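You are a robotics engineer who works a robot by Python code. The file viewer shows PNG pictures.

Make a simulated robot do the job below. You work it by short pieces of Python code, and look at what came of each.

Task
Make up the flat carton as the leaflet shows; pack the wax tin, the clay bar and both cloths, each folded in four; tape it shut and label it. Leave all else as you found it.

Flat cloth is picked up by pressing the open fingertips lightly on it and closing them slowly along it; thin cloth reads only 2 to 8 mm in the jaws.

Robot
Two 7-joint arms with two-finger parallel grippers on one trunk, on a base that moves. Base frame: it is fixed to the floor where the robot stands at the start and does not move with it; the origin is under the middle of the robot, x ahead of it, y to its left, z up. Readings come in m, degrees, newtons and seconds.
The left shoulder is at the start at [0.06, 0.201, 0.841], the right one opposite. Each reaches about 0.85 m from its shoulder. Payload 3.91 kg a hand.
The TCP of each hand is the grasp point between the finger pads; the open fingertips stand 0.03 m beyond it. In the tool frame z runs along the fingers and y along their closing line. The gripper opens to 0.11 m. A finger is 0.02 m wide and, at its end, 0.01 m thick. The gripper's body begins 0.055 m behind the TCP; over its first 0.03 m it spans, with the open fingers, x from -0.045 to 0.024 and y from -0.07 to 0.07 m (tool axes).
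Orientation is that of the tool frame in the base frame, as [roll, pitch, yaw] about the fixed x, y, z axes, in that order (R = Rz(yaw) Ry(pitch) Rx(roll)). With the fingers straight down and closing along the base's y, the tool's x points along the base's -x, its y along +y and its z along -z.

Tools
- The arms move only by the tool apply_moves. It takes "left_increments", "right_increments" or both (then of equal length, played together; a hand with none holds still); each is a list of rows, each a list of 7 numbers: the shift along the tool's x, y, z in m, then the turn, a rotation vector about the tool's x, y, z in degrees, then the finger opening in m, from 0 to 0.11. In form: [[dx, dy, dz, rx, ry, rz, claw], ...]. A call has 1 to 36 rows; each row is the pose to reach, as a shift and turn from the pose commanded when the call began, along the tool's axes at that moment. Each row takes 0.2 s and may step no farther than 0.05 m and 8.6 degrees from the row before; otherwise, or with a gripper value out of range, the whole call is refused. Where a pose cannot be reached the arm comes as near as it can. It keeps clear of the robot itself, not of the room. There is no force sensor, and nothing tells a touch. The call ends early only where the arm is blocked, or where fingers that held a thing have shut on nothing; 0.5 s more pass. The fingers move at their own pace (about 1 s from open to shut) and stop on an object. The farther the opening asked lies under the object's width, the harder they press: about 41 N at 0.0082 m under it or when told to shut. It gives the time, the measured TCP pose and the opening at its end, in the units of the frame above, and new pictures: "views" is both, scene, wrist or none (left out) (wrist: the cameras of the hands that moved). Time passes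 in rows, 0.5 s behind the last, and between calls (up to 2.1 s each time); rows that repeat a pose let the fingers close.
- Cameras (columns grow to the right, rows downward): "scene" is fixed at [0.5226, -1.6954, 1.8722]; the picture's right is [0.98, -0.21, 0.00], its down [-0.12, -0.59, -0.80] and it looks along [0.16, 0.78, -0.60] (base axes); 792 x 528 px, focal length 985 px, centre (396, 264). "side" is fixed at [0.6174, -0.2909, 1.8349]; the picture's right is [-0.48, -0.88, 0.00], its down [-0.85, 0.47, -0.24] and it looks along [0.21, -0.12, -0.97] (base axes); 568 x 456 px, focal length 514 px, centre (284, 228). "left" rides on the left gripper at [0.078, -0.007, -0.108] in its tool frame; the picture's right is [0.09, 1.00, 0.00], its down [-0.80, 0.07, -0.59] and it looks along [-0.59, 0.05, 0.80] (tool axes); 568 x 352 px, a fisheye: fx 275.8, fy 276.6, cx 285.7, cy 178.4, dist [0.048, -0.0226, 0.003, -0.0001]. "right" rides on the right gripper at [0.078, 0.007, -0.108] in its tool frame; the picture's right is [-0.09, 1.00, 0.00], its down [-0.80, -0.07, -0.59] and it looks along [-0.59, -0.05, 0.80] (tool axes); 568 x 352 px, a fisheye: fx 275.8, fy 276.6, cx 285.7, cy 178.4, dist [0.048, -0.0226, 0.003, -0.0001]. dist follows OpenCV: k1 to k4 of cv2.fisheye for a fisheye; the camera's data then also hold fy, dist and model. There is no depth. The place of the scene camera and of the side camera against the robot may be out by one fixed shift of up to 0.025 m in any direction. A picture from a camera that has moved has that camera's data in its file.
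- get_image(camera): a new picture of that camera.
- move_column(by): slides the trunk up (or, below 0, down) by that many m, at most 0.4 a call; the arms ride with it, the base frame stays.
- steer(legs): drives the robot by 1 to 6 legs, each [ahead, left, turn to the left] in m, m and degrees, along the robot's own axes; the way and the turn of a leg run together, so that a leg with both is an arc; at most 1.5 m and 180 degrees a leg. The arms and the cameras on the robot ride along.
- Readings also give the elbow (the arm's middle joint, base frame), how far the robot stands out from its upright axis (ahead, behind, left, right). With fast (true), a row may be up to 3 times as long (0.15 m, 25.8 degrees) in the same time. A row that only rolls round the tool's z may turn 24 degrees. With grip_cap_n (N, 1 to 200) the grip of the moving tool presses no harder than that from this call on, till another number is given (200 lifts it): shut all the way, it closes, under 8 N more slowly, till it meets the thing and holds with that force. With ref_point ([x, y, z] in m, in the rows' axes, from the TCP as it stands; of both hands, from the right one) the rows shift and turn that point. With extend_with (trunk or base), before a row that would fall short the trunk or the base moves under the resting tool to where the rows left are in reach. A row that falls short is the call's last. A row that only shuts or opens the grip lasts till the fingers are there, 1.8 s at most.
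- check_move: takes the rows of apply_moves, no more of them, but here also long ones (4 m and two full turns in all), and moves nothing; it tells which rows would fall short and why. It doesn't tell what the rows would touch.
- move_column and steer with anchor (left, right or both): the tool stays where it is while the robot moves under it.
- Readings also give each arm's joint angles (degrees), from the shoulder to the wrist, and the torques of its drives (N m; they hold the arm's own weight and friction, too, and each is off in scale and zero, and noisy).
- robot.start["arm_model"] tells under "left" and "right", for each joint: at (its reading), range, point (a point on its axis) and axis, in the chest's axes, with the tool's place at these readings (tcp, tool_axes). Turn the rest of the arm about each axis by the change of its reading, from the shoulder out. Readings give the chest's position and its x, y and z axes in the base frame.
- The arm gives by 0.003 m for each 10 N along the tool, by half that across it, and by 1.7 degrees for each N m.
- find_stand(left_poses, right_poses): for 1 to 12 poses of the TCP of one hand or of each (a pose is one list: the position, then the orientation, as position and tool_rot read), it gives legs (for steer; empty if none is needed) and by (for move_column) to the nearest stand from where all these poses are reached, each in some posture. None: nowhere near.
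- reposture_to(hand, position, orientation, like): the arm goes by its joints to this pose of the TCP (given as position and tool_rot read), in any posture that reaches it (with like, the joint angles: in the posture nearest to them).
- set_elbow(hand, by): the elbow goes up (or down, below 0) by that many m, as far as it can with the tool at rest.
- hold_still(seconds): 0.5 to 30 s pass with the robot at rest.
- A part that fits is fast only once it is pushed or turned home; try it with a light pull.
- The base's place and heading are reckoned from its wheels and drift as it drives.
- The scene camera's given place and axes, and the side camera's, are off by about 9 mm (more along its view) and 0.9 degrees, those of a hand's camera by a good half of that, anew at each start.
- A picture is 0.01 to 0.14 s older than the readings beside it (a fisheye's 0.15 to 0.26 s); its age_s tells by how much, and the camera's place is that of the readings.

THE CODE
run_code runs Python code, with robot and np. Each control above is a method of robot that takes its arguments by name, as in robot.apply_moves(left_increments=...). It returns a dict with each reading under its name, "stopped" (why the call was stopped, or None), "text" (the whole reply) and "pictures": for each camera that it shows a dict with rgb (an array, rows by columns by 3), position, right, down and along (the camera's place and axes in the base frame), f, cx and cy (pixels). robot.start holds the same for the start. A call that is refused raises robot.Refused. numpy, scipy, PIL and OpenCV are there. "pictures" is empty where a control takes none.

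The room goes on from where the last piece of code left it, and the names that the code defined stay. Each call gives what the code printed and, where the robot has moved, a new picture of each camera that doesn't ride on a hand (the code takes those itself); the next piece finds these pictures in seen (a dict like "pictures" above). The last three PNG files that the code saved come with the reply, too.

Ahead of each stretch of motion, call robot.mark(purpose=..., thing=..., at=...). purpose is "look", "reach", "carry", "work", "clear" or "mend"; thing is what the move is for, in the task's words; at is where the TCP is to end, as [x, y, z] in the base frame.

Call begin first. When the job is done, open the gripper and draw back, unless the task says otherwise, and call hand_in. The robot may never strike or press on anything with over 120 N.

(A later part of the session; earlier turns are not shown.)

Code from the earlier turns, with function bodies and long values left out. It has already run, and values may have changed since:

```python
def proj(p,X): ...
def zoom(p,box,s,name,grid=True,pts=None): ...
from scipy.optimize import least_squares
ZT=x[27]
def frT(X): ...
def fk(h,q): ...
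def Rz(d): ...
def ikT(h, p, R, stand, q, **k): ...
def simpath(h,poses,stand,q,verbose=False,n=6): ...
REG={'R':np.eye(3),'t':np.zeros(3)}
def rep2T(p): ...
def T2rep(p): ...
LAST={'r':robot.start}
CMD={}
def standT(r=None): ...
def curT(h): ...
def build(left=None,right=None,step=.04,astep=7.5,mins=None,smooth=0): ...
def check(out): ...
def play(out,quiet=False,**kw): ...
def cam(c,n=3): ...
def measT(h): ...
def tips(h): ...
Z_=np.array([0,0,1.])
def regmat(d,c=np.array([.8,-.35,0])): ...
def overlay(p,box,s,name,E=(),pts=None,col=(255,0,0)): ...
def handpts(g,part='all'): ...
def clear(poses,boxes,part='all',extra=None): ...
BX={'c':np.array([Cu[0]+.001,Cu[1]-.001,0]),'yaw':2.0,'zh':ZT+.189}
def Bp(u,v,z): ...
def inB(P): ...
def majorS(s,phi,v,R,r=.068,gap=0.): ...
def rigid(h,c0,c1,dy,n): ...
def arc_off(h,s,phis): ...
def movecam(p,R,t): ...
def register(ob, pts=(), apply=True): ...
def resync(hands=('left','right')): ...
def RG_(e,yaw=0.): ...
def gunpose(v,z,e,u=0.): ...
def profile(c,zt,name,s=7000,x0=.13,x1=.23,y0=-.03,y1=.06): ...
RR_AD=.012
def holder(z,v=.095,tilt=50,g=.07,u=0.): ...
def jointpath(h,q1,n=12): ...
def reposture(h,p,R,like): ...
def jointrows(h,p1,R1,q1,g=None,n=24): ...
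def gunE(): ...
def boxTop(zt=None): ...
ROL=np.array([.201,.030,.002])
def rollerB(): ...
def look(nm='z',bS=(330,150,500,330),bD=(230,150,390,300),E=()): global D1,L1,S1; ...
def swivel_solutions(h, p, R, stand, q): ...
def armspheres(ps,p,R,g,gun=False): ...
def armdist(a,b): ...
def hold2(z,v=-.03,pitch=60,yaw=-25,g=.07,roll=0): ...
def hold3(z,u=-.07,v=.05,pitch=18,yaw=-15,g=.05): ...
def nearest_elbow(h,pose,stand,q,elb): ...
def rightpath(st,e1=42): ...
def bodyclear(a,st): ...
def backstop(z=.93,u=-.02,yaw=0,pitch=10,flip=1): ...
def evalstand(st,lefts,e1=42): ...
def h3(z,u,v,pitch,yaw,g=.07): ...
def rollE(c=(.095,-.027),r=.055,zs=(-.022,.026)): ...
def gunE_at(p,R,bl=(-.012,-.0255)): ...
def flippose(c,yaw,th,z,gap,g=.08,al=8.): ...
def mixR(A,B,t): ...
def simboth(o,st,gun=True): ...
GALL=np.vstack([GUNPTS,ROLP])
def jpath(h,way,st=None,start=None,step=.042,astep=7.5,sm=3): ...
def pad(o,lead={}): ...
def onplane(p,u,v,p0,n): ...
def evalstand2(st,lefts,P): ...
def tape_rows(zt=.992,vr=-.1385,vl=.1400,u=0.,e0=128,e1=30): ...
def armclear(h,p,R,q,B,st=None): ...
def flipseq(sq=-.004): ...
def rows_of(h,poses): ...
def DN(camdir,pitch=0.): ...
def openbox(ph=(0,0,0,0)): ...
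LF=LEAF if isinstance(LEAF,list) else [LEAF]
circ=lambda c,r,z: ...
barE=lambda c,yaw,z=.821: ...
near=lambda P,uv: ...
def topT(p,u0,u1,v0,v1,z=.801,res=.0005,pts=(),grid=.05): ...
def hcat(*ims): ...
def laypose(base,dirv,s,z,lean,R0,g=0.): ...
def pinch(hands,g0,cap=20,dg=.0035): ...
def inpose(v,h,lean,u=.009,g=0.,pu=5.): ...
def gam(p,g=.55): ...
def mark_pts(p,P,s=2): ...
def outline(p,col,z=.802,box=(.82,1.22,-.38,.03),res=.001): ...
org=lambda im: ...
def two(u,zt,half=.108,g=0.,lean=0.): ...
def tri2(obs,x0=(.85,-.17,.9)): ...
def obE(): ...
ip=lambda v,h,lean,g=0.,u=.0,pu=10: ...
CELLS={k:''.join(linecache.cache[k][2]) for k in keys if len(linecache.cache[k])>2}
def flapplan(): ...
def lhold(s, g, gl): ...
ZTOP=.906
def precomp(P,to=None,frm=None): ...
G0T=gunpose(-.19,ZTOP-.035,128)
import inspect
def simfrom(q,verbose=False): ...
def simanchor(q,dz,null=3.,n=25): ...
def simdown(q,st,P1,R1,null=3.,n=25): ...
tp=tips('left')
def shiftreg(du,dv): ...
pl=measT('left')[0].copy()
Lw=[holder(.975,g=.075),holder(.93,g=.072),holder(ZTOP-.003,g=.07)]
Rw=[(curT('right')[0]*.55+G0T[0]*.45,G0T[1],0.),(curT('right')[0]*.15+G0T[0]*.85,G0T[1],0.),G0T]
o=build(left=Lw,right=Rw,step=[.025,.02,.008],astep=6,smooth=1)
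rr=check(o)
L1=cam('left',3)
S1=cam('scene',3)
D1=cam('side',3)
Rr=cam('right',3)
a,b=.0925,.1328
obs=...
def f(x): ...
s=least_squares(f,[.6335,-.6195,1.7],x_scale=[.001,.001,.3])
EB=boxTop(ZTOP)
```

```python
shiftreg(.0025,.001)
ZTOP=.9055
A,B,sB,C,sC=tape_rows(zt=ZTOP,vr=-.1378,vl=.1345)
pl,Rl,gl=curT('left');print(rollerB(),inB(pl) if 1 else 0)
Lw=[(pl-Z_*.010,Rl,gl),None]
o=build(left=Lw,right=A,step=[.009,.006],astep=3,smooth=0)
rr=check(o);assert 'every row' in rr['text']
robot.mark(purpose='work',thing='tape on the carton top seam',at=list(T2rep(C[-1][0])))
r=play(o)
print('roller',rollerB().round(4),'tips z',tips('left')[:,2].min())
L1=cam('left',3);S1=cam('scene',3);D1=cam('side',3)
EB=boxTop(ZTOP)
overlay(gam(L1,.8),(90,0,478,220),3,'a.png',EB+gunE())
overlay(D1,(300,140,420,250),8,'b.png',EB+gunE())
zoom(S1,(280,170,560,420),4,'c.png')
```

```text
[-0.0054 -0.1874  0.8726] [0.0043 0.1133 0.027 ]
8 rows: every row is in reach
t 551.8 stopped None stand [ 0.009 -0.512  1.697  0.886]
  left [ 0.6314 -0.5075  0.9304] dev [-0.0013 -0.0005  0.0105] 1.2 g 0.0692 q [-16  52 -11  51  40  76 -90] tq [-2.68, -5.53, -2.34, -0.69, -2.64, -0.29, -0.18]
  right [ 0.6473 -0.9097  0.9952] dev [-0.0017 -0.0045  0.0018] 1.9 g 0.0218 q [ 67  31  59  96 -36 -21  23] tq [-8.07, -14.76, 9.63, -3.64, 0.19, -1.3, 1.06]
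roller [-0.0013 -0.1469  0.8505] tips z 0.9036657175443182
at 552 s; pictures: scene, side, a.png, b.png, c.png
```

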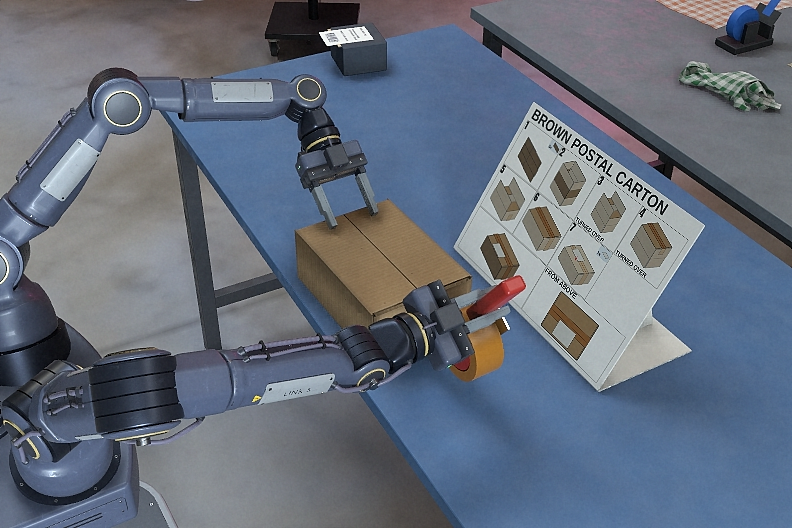

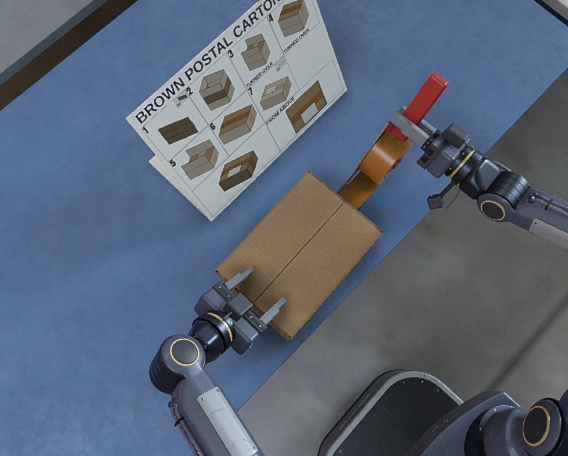

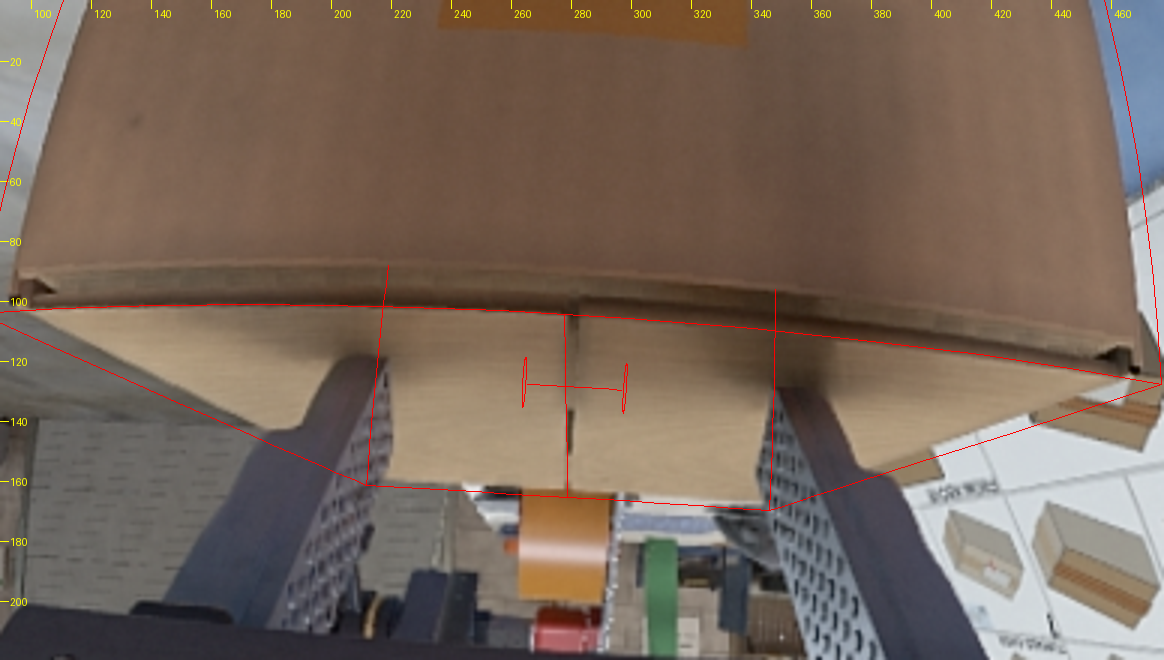

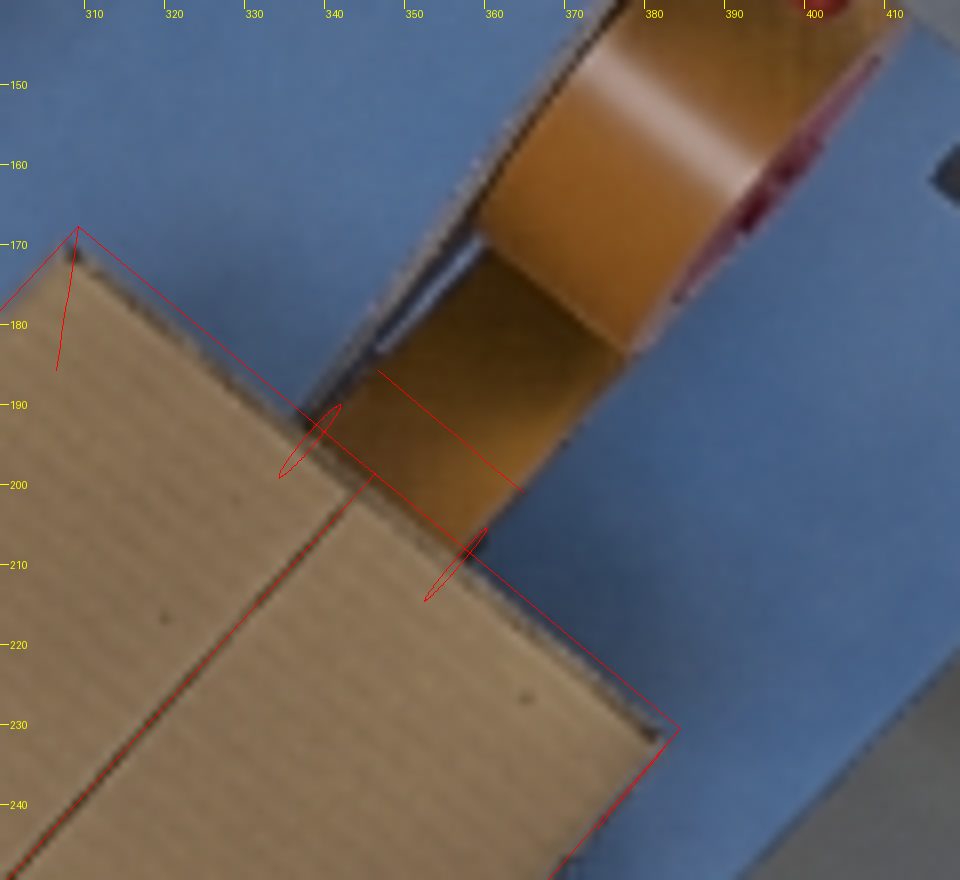

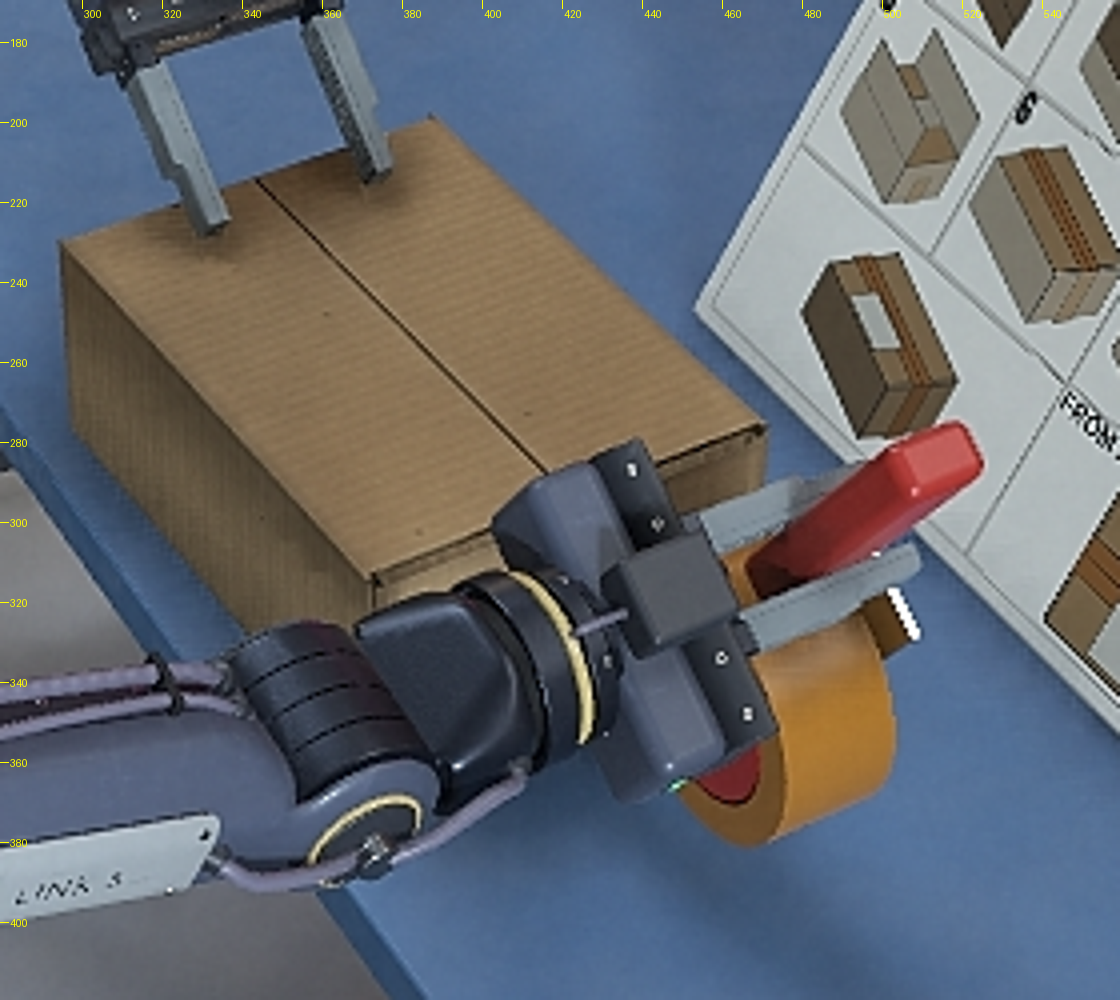

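```python
ZTOP=.9042
A,B,sB,C,sC=tape_rows(zt=ZTOP,vr=-.1388,vl=.1323)
dz_=ZTOP-.992
GM=gunpose(-.01,.9995+dz_,66)
o=build(right=B[:7]+[GM],step=sB[:7]+[.02],astep=4,smooth=0)
o2={'right':o['right'],'left':[curT('left')]*len(o['right'])}
rr=check(o);S=simboth(o2,standT())
```

```text
46 rows: every row is in reach
right err 0.0000 mar 53 [[65.0, 31.0, 58.0, 95.0, -35.0, -20.0, 24.0], [55.0, 20.0, 47.0, 94.0, -38.0, -18.0, 30.0], [44.0, 15.0, 36.0, 93.0, -35.0, -16.0, 26.0], [25.0, 12.0, 22.0, 95.0, -19.0, -16.0, 6.0], [-30.0, 20.0, -6.0, 97.0, 44.0, -34.0, -79.0]] [-32.  22.  -6.  96.  46. -35. -81.]
left err 0.0000 mar 39 [[-15.0, 54.0, -10.0, 49.0, 38.0, 76.0, -89.0], [-9.0, 53.0, 5.0, 49.0, 26.0, 73.0, -85.0], [-5.0, 54.0, 16.0, 49.0, 17.0, 71.0, -81.0], [-2.0, 55.0, 23.0, 49.0, 11.0, 71.0, -79.0], [-0.0, 56.0, 28.0, 49.0, 7.0, 71.0, -77.0]] [ -0.  56.  28.  49.   6.  71. -76.]
arms [0.229, 0.228, 0.227, 0.227, 0.226, 0.226, 0.225, 0.225, 0.225, 0.225, 0.224, 0.224, 0.224, 0.224, 0.224, 0.224, 0.223, 0.223, 0.223, 0.223, 0.222, 0.221, 0.221, 0.22, 0.219, 0.218, 0.217, 0.216, 0.215, 0.214, 0.212, 0.209, 0.206, 0.203, 0.2, 0.197, 0.185, 0.174, 0.163, 0.152, 0.141, 0.123, 0.106, 0.09, 0.079, 0.068]
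at 552 s; pictures: scene, side
```

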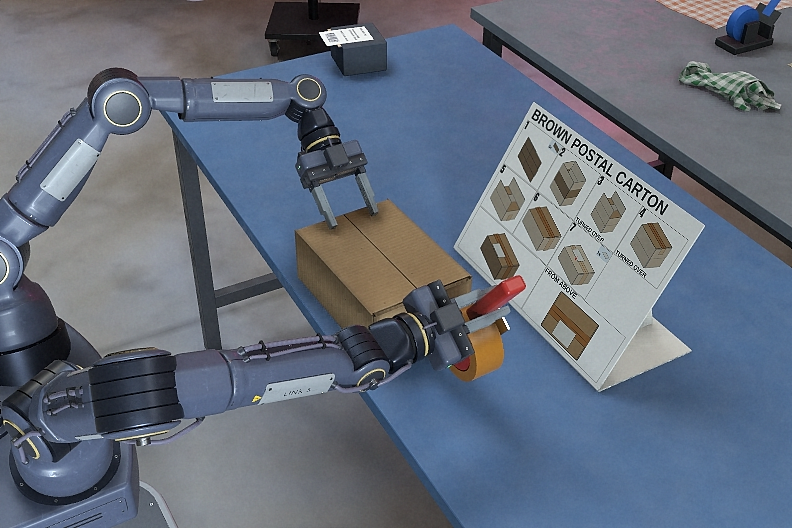

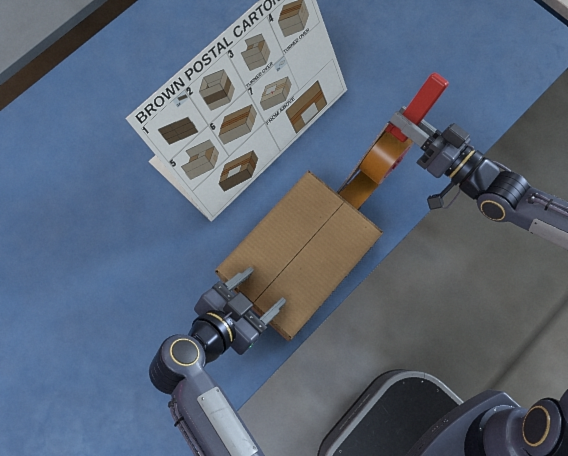

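```python
o=build(right=B[:5],step=sB[:5],astep=4)
r=play(o);print(len(o['right']),'roller',rollerB().round(4))
o=build(right=B[5:7]+[GM],step=sB[5:7]+[.02],astep=4)
r=play(o);print(len(o['right']),'roller',rollerB().round(4))
L1=cam('left',3);S1=cam('scene',3);D1=cam('side',3)
EB=boxTop(ZTOP)
overlay(gam(L1,.8),(90,0,478,260),3,'a.png',EB+gunE())
overlay(D1,(190,130,440,360),4,'b.png',EB+gunE())
zoom(S1,(280,150,530,390),4,'c.png')
```

```text
t 558.3 stopped None stand [ 0.009 -0.512  1.697  0.886]
  left [ 0.6314 -0.5064  0.9304] dev [-0.0013  0.0006  0.0105] 1.2 g 0.0692 q [-16  52 -11  51  40  76 -90] tq [-2.96, -5.64, -2.4, -0.75, -2.59, -0.32, -0.18]
  right [ 0.6441 -0.8323  1.0982] dev [-0.0008  0.0004  0.0016] 0.4 g 0.0218 q [ 44  13  41  95 -19 -14   6] tq [-4.24, -14.41, 4.45, -8.49, -0.08, -1.86, -0.06]
31 roller [-0.0014 -0.1282  0.9131]
t 561.7 stopped None stand [ 0.009 -0.512  1.697  0.886]
  left [ 0.6313 -0.5057  0.9304] dev [-0.0014  0.0013  0.0105] 1.2 g 0.0692 q [-16  52 -11  51  40  76 -90] tq [-3.05, -6.12, -2.42, -0.7, -2.55, -0.36, -0.18]
  right [ 0.629  -0.5748  1.1099] dev [-0.0013  0.0014  0.0024] 0.5 g 0.0218 q [-20  21  10  97  48 -40 -89] tq [-3.01, -10.51, 2.81, -6.86, -0.54, -0.22, 0.16]
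15 roller [-0.0016 -0.0102  0.9146]
at 562 s; pictures: scene, side, a.png, b.png, c.png
```

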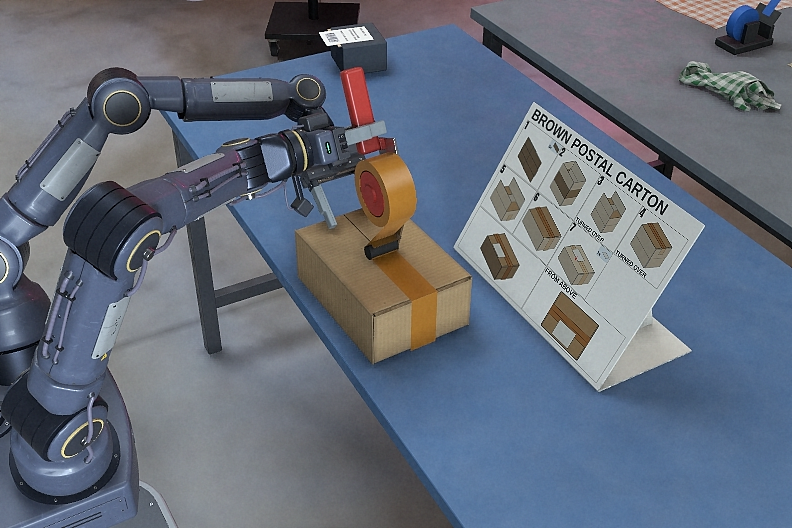

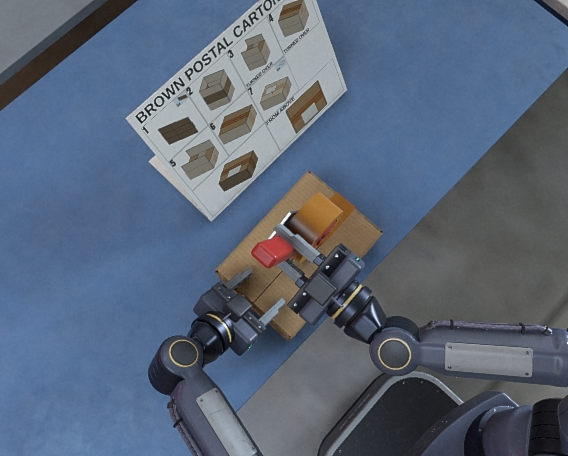

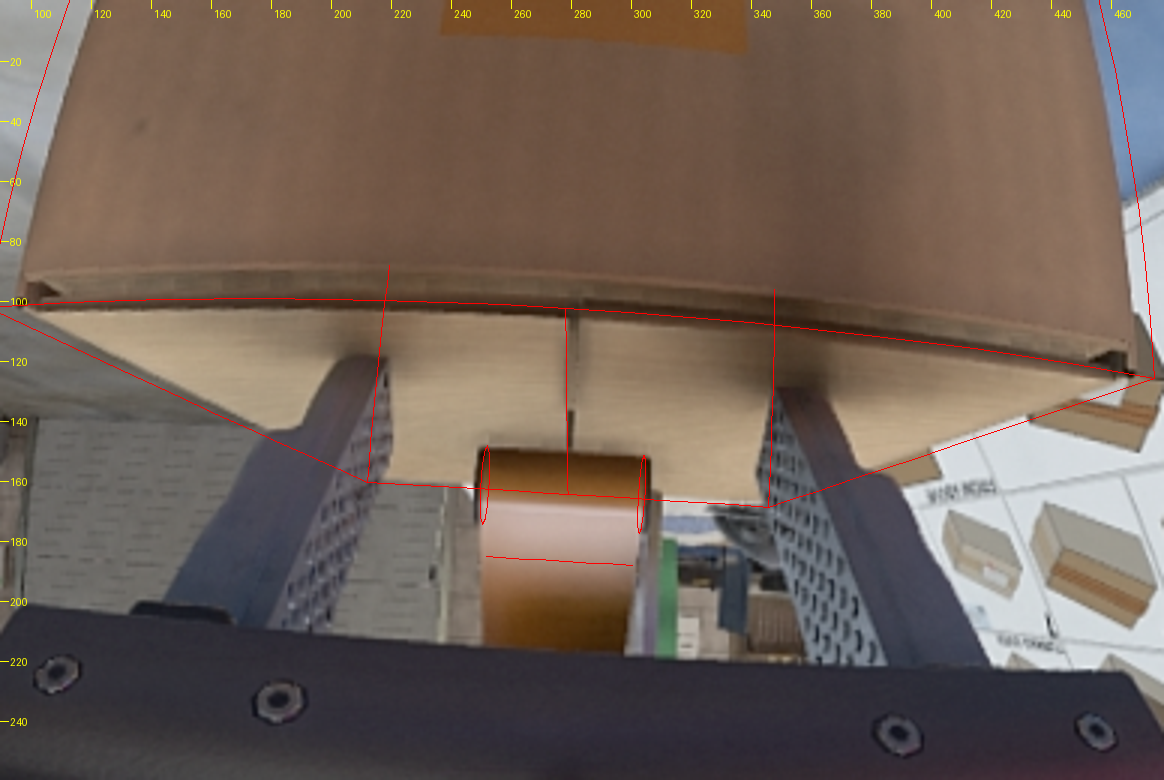

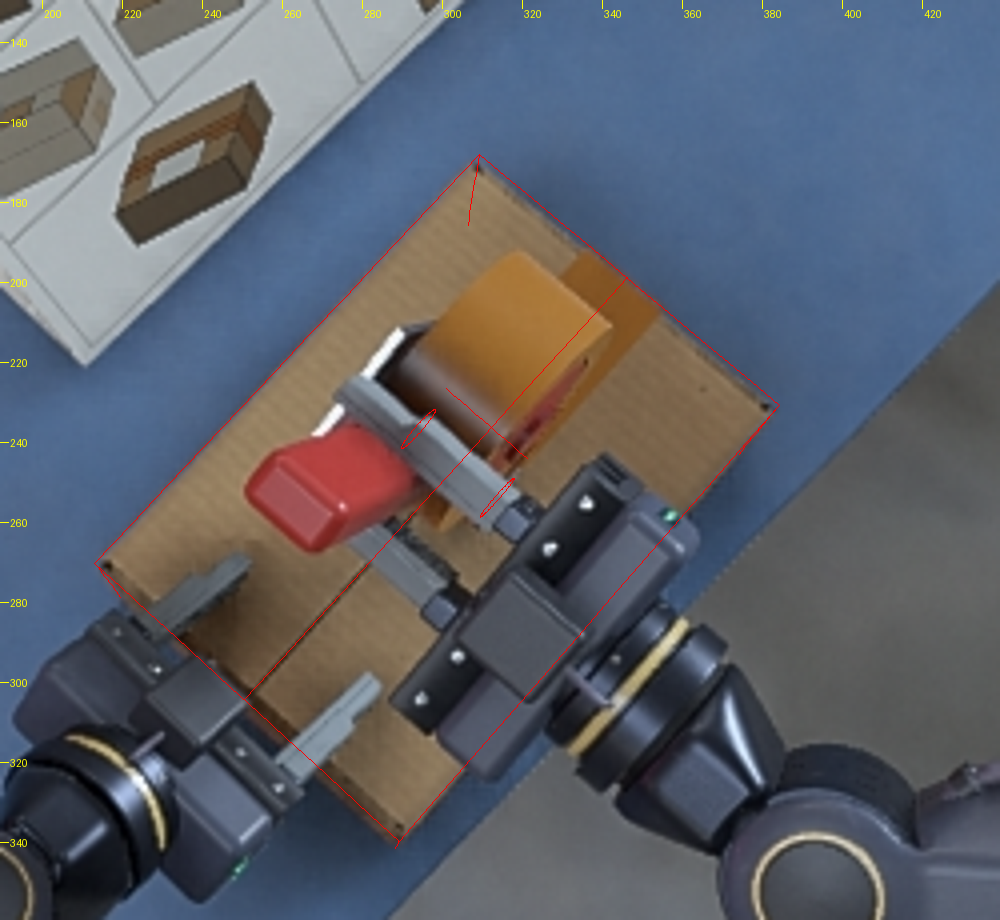

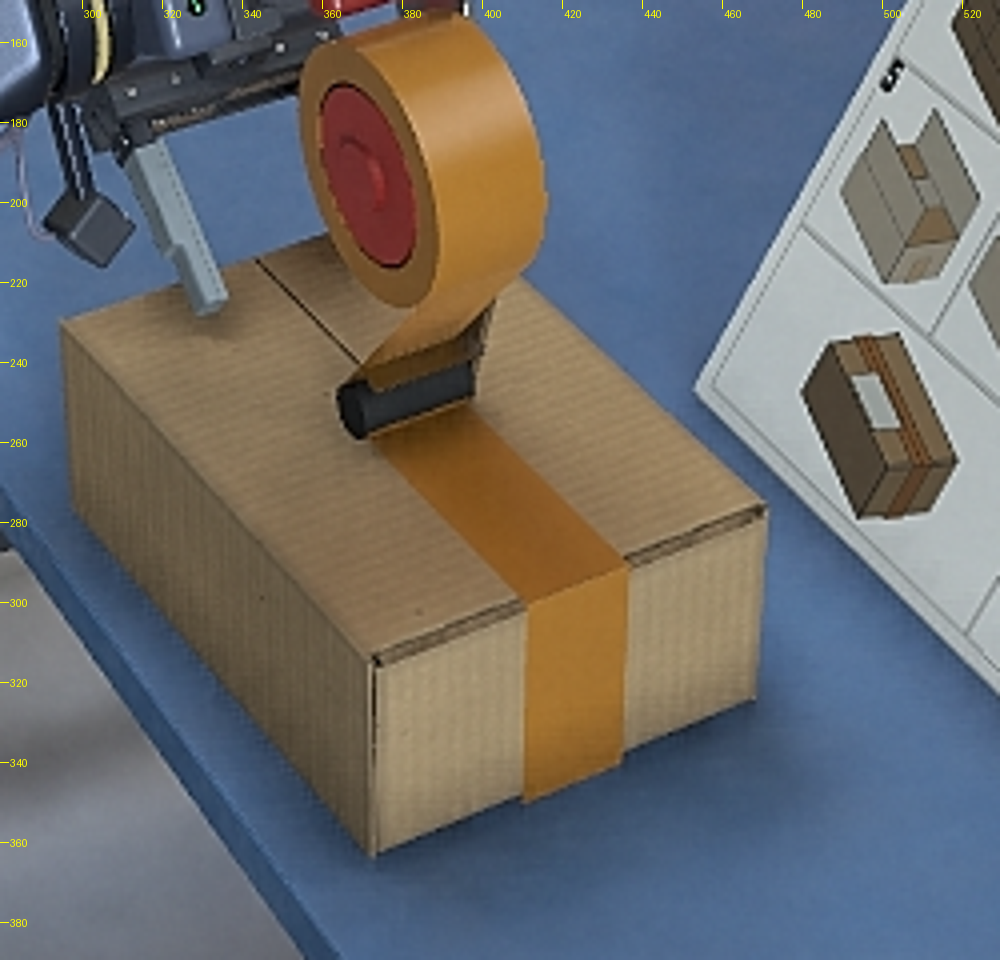

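```python
D_=[('free',[76,35,69,91,-44,-13,29],[-3.98,-16.49,7.48,-5.99,.13,-1.94,.2]),('free',[62,28,84,55,-43,29,28],[-4.25,-17.24,6.14,-5.68,.26,-2.0,.16]),
('free',[18,13,0,54,41,29,-19],[-3.52,-14.57,2.99,-9.47,.94,-1.12,.12]),('free',[39,19.4,11.6,91.9,121.1,33.4,-112.1],[-4.36,-15.99,3.98,-8.87,.67,1.68,.12]),
('wall',[67,31,59,96,-36,-21,23],[-8.07,-14.76,9.63,-3.64,.19,-1.3,1.06]),('corner',[44,13,41,95,-19,-14,6],[-4.24,-14.41,4.45,-8.49,-.08,-1.86,-.06]),('mid',LAST['r']['right_joint angles'],LAST['r']['right_joint torques'])]
def gravA(q):
    p,R,ps,ax=fk('right',np.array(q,float));g=np.array([0,0,9.81])
    cm=[(ps[1]+ps[3])/2,(ps[3]+ps[5])/2];cols=[]
    for c_,nj in((cm[0],3),(cm[1],5)): cols.append([ax[i]@np.cross(c_-ps[i],g) if i<nj else 0 for i in range(7)])
    cols.append([ax[i]@np.cross(ps[5]-ps[i],g) for i in range(7)])
    for k in range(3): cols.append([ax[i]@np.cross(R[:,k],g) for i in range(7)])
    Jr=np.array([np.cross(ax[i],p+R@ROL-ps[i]) for i in range(7)])
    return np.array(cols).T,Jr
W_=np.array([.3,.3,.4,.5,1.5,1.5,3])
A_=np.vstack([gravA(q)[0]*W_[:,None] for n,q,t in D_ if n=='free']);b_=np.concatenate([np.array(t)*W_ for n,q,t in D_ if n=='free'])
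x_=np.linalg.lstsq(A_,b_,rcond=1e-4)[0];print(x_.round(3))
def rollF(q,t):
    G_,Jr=gravA(q);res_=np.array(t)-G_@x_;F=np.linalg.lstsq(-Jr*W_[:,None],res_*W_,rcond=None)[0];return F.round(1),(res_+Jr@F).round(2)
for n,q,t in D_: print(n,*rollF(q,t))
print([k for k in CELLS if 'tape_rows' in CELLS[k]]);print(RR_AD)
```

```text
[ 2.218  2.86   1.283  0.316 -0.23   0.204]
free [ 1.4  0.6 -0.7] [-0.04 -0.24 -0.68  0.08  0.04 -0.03  0.02]
free [ 0.   0.3 -0.4] [ 0.14 -0.23 -0.17  0.07 -0.01 -0.    0.01]
free [ 0.2  0.4 -0.2] [ 0.77  0.35  0.09 -0.06  0.03  0.02  0.01]
free [-1.1  0.2  0.2] [ 0.22  0.74 -0.08 -0.4  -0.07 -0.05  0.04]
wall [ 3.1 -6.4 -0.8] [-0.21  0.72 -0.26 -0.41 -0.02  0.07  0.03]
corner [ 2.2 -4.7 -2.6] [ 3.05  1.15 -3.1  -0.36  0.49  0.02  0.15]
mid [ -7.2 -11.2  11.2] [ 5.07 -6.55 -3.1  -2.37  1.29 -2.17  0.71]
['code100', 'code101', 'code102', 'code115', 'code119', 'code120', 'code213']
0.012
at 562 s; pictures: none, as the robot has not moved
```

```python
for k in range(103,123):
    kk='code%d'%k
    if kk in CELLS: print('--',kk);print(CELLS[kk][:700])
S1=cam('scene',8)
zoom(S1,(350,225,480,370),8,'c.png',grid=False)
```

```text
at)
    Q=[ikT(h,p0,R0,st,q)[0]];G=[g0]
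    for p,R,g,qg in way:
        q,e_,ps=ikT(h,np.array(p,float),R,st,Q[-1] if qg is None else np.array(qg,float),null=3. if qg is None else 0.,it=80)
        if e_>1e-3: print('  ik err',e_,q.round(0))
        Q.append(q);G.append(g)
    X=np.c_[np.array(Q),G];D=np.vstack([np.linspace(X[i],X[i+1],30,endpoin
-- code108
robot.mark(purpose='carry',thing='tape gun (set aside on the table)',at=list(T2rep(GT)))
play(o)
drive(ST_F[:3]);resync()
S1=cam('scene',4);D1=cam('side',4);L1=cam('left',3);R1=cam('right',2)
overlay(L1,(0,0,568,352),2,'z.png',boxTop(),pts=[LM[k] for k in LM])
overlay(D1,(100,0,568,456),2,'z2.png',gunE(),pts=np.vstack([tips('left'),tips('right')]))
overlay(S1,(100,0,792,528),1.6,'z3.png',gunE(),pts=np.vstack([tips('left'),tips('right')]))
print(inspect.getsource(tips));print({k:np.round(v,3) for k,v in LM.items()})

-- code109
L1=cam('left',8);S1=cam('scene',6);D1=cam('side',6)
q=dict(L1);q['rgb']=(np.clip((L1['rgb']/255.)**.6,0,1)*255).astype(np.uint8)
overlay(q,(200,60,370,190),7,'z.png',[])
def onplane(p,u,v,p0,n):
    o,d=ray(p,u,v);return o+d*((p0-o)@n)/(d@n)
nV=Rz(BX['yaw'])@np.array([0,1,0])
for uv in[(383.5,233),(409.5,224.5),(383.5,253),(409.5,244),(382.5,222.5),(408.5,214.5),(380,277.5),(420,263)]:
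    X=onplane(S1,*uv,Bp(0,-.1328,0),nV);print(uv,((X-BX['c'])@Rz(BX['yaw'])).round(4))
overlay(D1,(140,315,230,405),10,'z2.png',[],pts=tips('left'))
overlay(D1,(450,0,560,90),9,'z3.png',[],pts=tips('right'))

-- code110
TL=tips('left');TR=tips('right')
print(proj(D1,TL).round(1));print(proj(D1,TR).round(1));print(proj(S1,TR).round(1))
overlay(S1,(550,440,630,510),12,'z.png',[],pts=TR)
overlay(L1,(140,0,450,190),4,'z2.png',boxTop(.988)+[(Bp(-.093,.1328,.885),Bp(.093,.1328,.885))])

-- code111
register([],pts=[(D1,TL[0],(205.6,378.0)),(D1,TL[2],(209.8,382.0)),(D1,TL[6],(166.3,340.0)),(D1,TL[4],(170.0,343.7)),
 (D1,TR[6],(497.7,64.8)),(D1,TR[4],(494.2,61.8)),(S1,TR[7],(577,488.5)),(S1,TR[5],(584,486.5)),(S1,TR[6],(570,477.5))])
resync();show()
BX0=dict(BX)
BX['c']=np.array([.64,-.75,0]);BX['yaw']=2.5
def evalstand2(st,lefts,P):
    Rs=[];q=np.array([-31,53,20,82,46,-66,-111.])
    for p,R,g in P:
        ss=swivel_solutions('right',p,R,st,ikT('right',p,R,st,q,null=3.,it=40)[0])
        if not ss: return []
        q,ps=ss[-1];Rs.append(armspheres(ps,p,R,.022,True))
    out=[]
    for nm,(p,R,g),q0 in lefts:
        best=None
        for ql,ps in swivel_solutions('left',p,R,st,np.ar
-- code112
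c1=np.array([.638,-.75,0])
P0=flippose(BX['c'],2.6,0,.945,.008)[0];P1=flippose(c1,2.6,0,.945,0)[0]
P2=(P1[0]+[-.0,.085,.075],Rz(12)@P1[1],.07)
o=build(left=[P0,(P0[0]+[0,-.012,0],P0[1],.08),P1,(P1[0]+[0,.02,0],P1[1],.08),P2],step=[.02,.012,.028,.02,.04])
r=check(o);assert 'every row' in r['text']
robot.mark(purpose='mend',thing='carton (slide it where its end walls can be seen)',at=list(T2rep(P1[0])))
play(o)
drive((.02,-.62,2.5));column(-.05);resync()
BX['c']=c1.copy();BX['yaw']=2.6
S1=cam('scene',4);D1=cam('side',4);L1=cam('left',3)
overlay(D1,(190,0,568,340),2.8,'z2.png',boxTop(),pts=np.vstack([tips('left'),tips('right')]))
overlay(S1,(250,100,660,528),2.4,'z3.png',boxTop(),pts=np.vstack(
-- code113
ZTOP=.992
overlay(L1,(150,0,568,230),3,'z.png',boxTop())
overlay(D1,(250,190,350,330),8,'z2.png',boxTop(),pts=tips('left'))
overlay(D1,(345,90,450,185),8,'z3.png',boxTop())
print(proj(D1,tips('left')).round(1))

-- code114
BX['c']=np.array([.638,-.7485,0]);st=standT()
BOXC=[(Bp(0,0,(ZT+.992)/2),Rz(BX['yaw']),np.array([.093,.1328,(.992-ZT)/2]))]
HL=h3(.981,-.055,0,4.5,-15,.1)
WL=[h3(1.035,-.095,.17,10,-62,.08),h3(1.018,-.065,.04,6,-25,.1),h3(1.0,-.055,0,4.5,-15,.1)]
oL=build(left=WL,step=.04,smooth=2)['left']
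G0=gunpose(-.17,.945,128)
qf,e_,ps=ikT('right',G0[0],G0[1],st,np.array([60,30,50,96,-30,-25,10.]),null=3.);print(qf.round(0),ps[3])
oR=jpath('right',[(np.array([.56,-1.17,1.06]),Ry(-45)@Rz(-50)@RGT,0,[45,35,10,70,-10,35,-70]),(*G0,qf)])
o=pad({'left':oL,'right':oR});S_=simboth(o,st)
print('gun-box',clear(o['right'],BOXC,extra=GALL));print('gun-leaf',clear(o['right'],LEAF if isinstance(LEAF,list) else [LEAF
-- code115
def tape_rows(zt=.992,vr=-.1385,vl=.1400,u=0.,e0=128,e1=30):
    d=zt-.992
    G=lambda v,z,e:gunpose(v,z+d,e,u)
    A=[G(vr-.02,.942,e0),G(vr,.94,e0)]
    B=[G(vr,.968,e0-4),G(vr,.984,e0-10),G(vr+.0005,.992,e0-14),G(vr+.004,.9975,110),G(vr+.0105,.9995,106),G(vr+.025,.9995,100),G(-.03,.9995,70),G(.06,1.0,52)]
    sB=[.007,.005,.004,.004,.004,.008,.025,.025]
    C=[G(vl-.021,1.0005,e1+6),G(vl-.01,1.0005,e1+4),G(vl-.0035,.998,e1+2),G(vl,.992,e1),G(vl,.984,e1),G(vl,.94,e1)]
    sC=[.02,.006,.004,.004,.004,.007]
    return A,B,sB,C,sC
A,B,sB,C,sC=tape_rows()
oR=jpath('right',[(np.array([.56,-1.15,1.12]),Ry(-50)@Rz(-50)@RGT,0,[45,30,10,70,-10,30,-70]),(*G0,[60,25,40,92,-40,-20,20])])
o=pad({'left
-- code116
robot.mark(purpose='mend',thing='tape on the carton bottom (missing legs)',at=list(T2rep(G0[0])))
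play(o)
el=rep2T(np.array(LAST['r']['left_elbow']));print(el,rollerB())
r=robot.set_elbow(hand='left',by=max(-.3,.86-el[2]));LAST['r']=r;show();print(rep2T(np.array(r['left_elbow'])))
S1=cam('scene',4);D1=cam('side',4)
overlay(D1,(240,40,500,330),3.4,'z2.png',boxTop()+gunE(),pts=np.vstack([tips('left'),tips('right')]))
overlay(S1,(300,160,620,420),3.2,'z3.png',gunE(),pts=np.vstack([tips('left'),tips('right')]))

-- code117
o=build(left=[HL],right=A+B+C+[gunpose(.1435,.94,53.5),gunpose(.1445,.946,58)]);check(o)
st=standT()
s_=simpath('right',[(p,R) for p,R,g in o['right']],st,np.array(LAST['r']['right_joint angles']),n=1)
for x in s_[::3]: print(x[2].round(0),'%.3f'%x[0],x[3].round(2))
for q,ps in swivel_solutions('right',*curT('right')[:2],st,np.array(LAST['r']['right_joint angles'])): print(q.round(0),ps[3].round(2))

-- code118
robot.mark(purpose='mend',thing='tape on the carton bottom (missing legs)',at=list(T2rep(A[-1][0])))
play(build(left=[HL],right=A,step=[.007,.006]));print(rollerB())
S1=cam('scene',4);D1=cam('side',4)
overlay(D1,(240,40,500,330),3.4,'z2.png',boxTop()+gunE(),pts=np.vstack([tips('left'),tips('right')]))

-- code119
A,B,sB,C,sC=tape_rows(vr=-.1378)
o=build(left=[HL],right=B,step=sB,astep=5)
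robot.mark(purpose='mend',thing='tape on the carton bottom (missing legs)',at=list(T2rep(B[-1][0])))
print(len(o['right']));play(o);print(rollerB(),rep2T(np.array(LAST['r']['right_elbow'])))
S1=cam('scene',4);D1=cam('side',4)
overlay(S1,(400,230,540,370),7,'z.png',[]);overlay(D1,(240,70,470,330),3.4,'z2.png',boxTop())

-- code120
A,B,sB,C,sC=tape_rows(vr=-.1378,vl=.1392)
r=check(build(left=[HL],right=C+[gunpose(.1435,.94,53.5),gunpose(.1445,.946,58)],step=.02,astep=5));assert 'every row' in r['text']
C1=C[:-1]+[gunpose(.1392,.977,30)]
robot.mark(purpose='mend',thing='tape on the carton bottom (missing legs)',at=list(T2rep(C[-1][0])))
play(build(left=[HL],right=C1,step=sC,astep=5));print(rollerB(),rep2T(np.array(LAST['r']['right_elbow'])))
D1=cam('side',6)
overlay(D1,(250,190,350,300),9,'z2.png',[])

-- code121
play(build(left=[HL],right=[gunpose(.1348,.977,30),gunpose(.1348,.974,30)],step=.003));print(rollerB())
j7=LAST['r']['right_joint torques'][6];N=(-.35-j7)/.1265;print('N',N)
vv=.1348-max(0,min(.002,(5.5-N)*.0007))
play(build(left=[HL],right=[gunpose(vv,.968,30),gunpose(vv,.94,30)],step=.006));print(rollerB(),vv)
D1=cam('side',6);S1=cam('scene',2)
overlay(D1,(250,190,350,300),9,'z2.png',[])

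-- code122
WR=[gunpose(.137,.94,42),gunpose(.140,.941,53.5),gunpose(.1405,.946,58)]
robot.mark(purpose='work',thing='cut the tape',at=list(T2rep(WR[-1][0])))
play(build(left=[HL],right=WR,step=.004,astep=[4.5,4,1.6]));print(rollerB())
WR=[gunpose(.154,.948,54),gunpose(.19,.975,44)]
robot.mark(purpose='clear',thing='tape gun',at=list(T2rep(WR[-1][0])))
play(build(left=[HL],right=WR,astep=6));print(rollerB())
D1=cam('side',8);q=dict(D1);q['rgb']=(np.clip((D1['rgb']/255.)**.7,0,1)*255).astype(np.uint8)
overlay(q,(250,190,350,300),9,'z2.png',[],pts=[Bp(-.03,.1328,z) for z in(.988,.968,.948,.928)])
at 562 s; pictures: c.png
```

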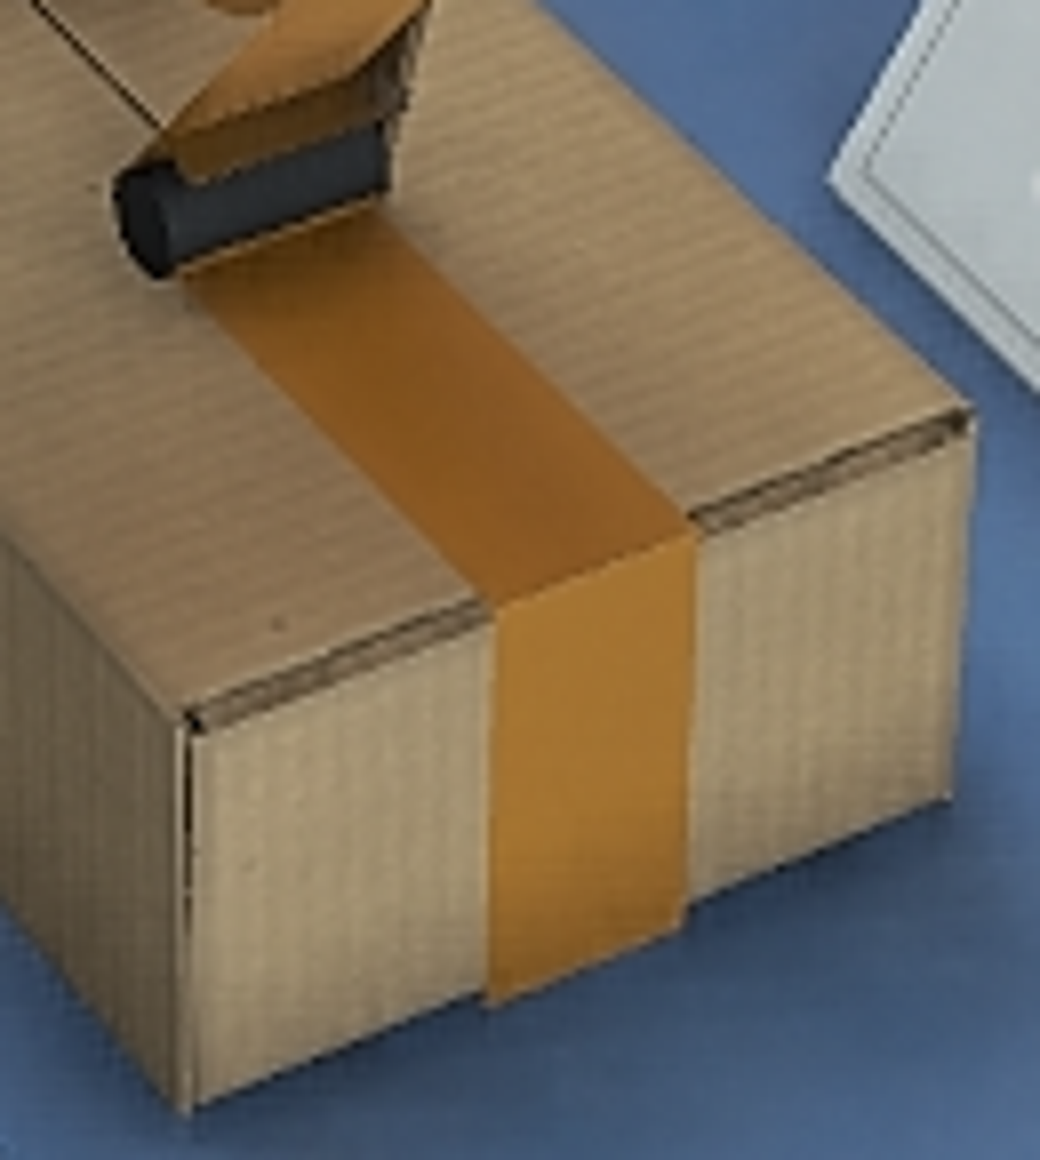

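```python
HLow=h3(ZTOP-.011,-.055,0,4.5,-15,.1)
swing=[h3(ZTOP+.012,-.005,.105,36,-85),h3(ZTOP+.018,-.04,.09,18,-55),h3(ZTOP+.012,-.055,.03,8,-22,.1),h3(ZTOP+.005,-.055,0,4.5,-15,.1)]
pl,Rl,gl=curT('left')
up=(pl+Z_*.016,Rl,gl)
o=build(left=[up]+swing,step=[.008,.03,.03,.03,.02],astep=6.5,smooth=1)
rr=check(o)
o2={'left':o['left'],'right':[curT('right')]*len(o['left'])};S=simboth(o2,standT())
BOXC=[(Bp(0,0,(ZT+ZTOP)/2),Rz(BX['yaw']),np.array([.093,.1328,(ZTOP-ZT)/2]))]
TAB=[(np.array([.924,-.58,ZT-.02]),np.eye(3),np.array([.409,.88,.02]))]
print('box',clear(o['left'],BOXC));print('table',clear(o['left'],TAB))
gp,gR,_=measT('right');GP=gp+GALL@gR.T
from scipy.spatial.distance import cdist
print('gun',np.round([cdist(p+handpts(g)@R.T,GP).min() for p,R,g in o['left']],3))
qL=simpath('left',[(p,R) for p,R,g in o['left']],standT(),np.array(LAST['r']['left_joint angles']),n=1)[-1][2]
A,B,sB,C,sC=tape_rows(zt=ZTOP,vr=-.1388,vl=.1323)
cut=[gunpose(.137-.0022,ZTOP-.052,42),gunpose(.140-.0022,ZTOP-.051,53.5),gunpose(.1405-.0022,ZTOP-.046,58)]
oR=build(right=B[7:]+C+cut,step=.012,astep=5)['right']
qr=np.array(LAST['r']['right_joint angles']);RS=[]
for p,R,g in oR:
    qr,e,ps=ikT('right',p,R,standT(),qr,it=30);RS.append(armspheres(ps,p,R,.022,True))
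print(qr.round(0),ps[3].round(2))
for q,ps in swivel_solutions('left',*HLow[:2],standT(),qL):
    sl=armspheres(ps,*HLow);print(q.round(0),ps[3].round(3),'min %.3f'%min(armdist(sl,s_) for s_ in RS))
```

```text
18 rows: left hand would fall short: row 17, 18 (row 17: the arm would meet the other arm; short by 0.006 m and 2.0 degrees; another posture of the arm reaches the last pose; with extend_with the robot looks for a place from which the rows are in reach)
left err 0.0001 mar 3 [[-15.0, 53.0, -10.0, 48.0, 38.0, 77.0, -89.0], [-12.0, 42.0, -2.0, 68.0, 41.0, 58.0, -89.0], [1.0, 32.0, 19.0, 96.0, 66.0, 23.0, -109.0], [-50.0, 36.0, -32.0, 110.0, 153.0, 33.0, -162.0], [-93.0, 96.0, -90.0, 108.0, 160.0, 32.0, -87.0]] [-94. 102. -91. 105. 159.  25. -79.]
right err 0.0000 mar 56 [[-20.0, 22.0, 10.0, 96.0, 47.0, -39.0, -87.0], [-22.0, 22.0, 7.0, 96.0, 47.0, -38.0, -86.0], [-24.0, 21.0, 4.0, 96.0, 46.0, -37.0, -85.0], [-26.0, 21.0, 1.0, 96.0, 46.0, -37.0, -84.0], [-28.0, 21.0, -1.0, 96.0, 46.0, -36.0, -83.0]] [-29.  21.  -2.  96.  46. -36. -83.]
arms [0.063, 0.058, 0.055, 0.054, 0.052, 0.051, 0.052, 0.052, 0.052, 0.052, 0.049, 0.049, 0.04, 0.038, 0.026, -0.01, -0.035, -0.042]
box [-0.003  0.004  0.008  0.011  0.012  0.013  0.014  0.015  0.016  0.017  0.017  0.015  0.014  0.013  0.013  0.011  0.008  0.005]
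table [0.102 0.109 0.114 0.116 0.111 0.104 0.097 0.091 0.085 0.079 0.074 0.071 0.07  0.07  0.072 0.072 0.069 0.065]
gun [0.088 0.09  0.093 0.093 0.09  0.087 0.085 0.083 0.081 0.078 0.075 0.07  0.066 0.064 0.064 0.063 0.065 0.062]
[-35.  44.  12.  85.  52. -58. -96.] [ 0.27 -0.66  1.16]
[ -93.  116. -101.  105.  149.   30.  -54.] [ 0.055 -0.644  0.851] min -0.052
[-93. 114. -99. 105. 150.  29. -57.] [ 0.053 -0.645  0.86 ] min -0.056
[-94. 109. -95. 105. 156.  27. -68.] [ 0.049 -0.646  0.89 ] min -0.060
[-94. 105. -91. 105. 162.  25. -78.] [ 0.047 -0.644  0.917] min -0.062
at 562 s; pictures: scene, side
```

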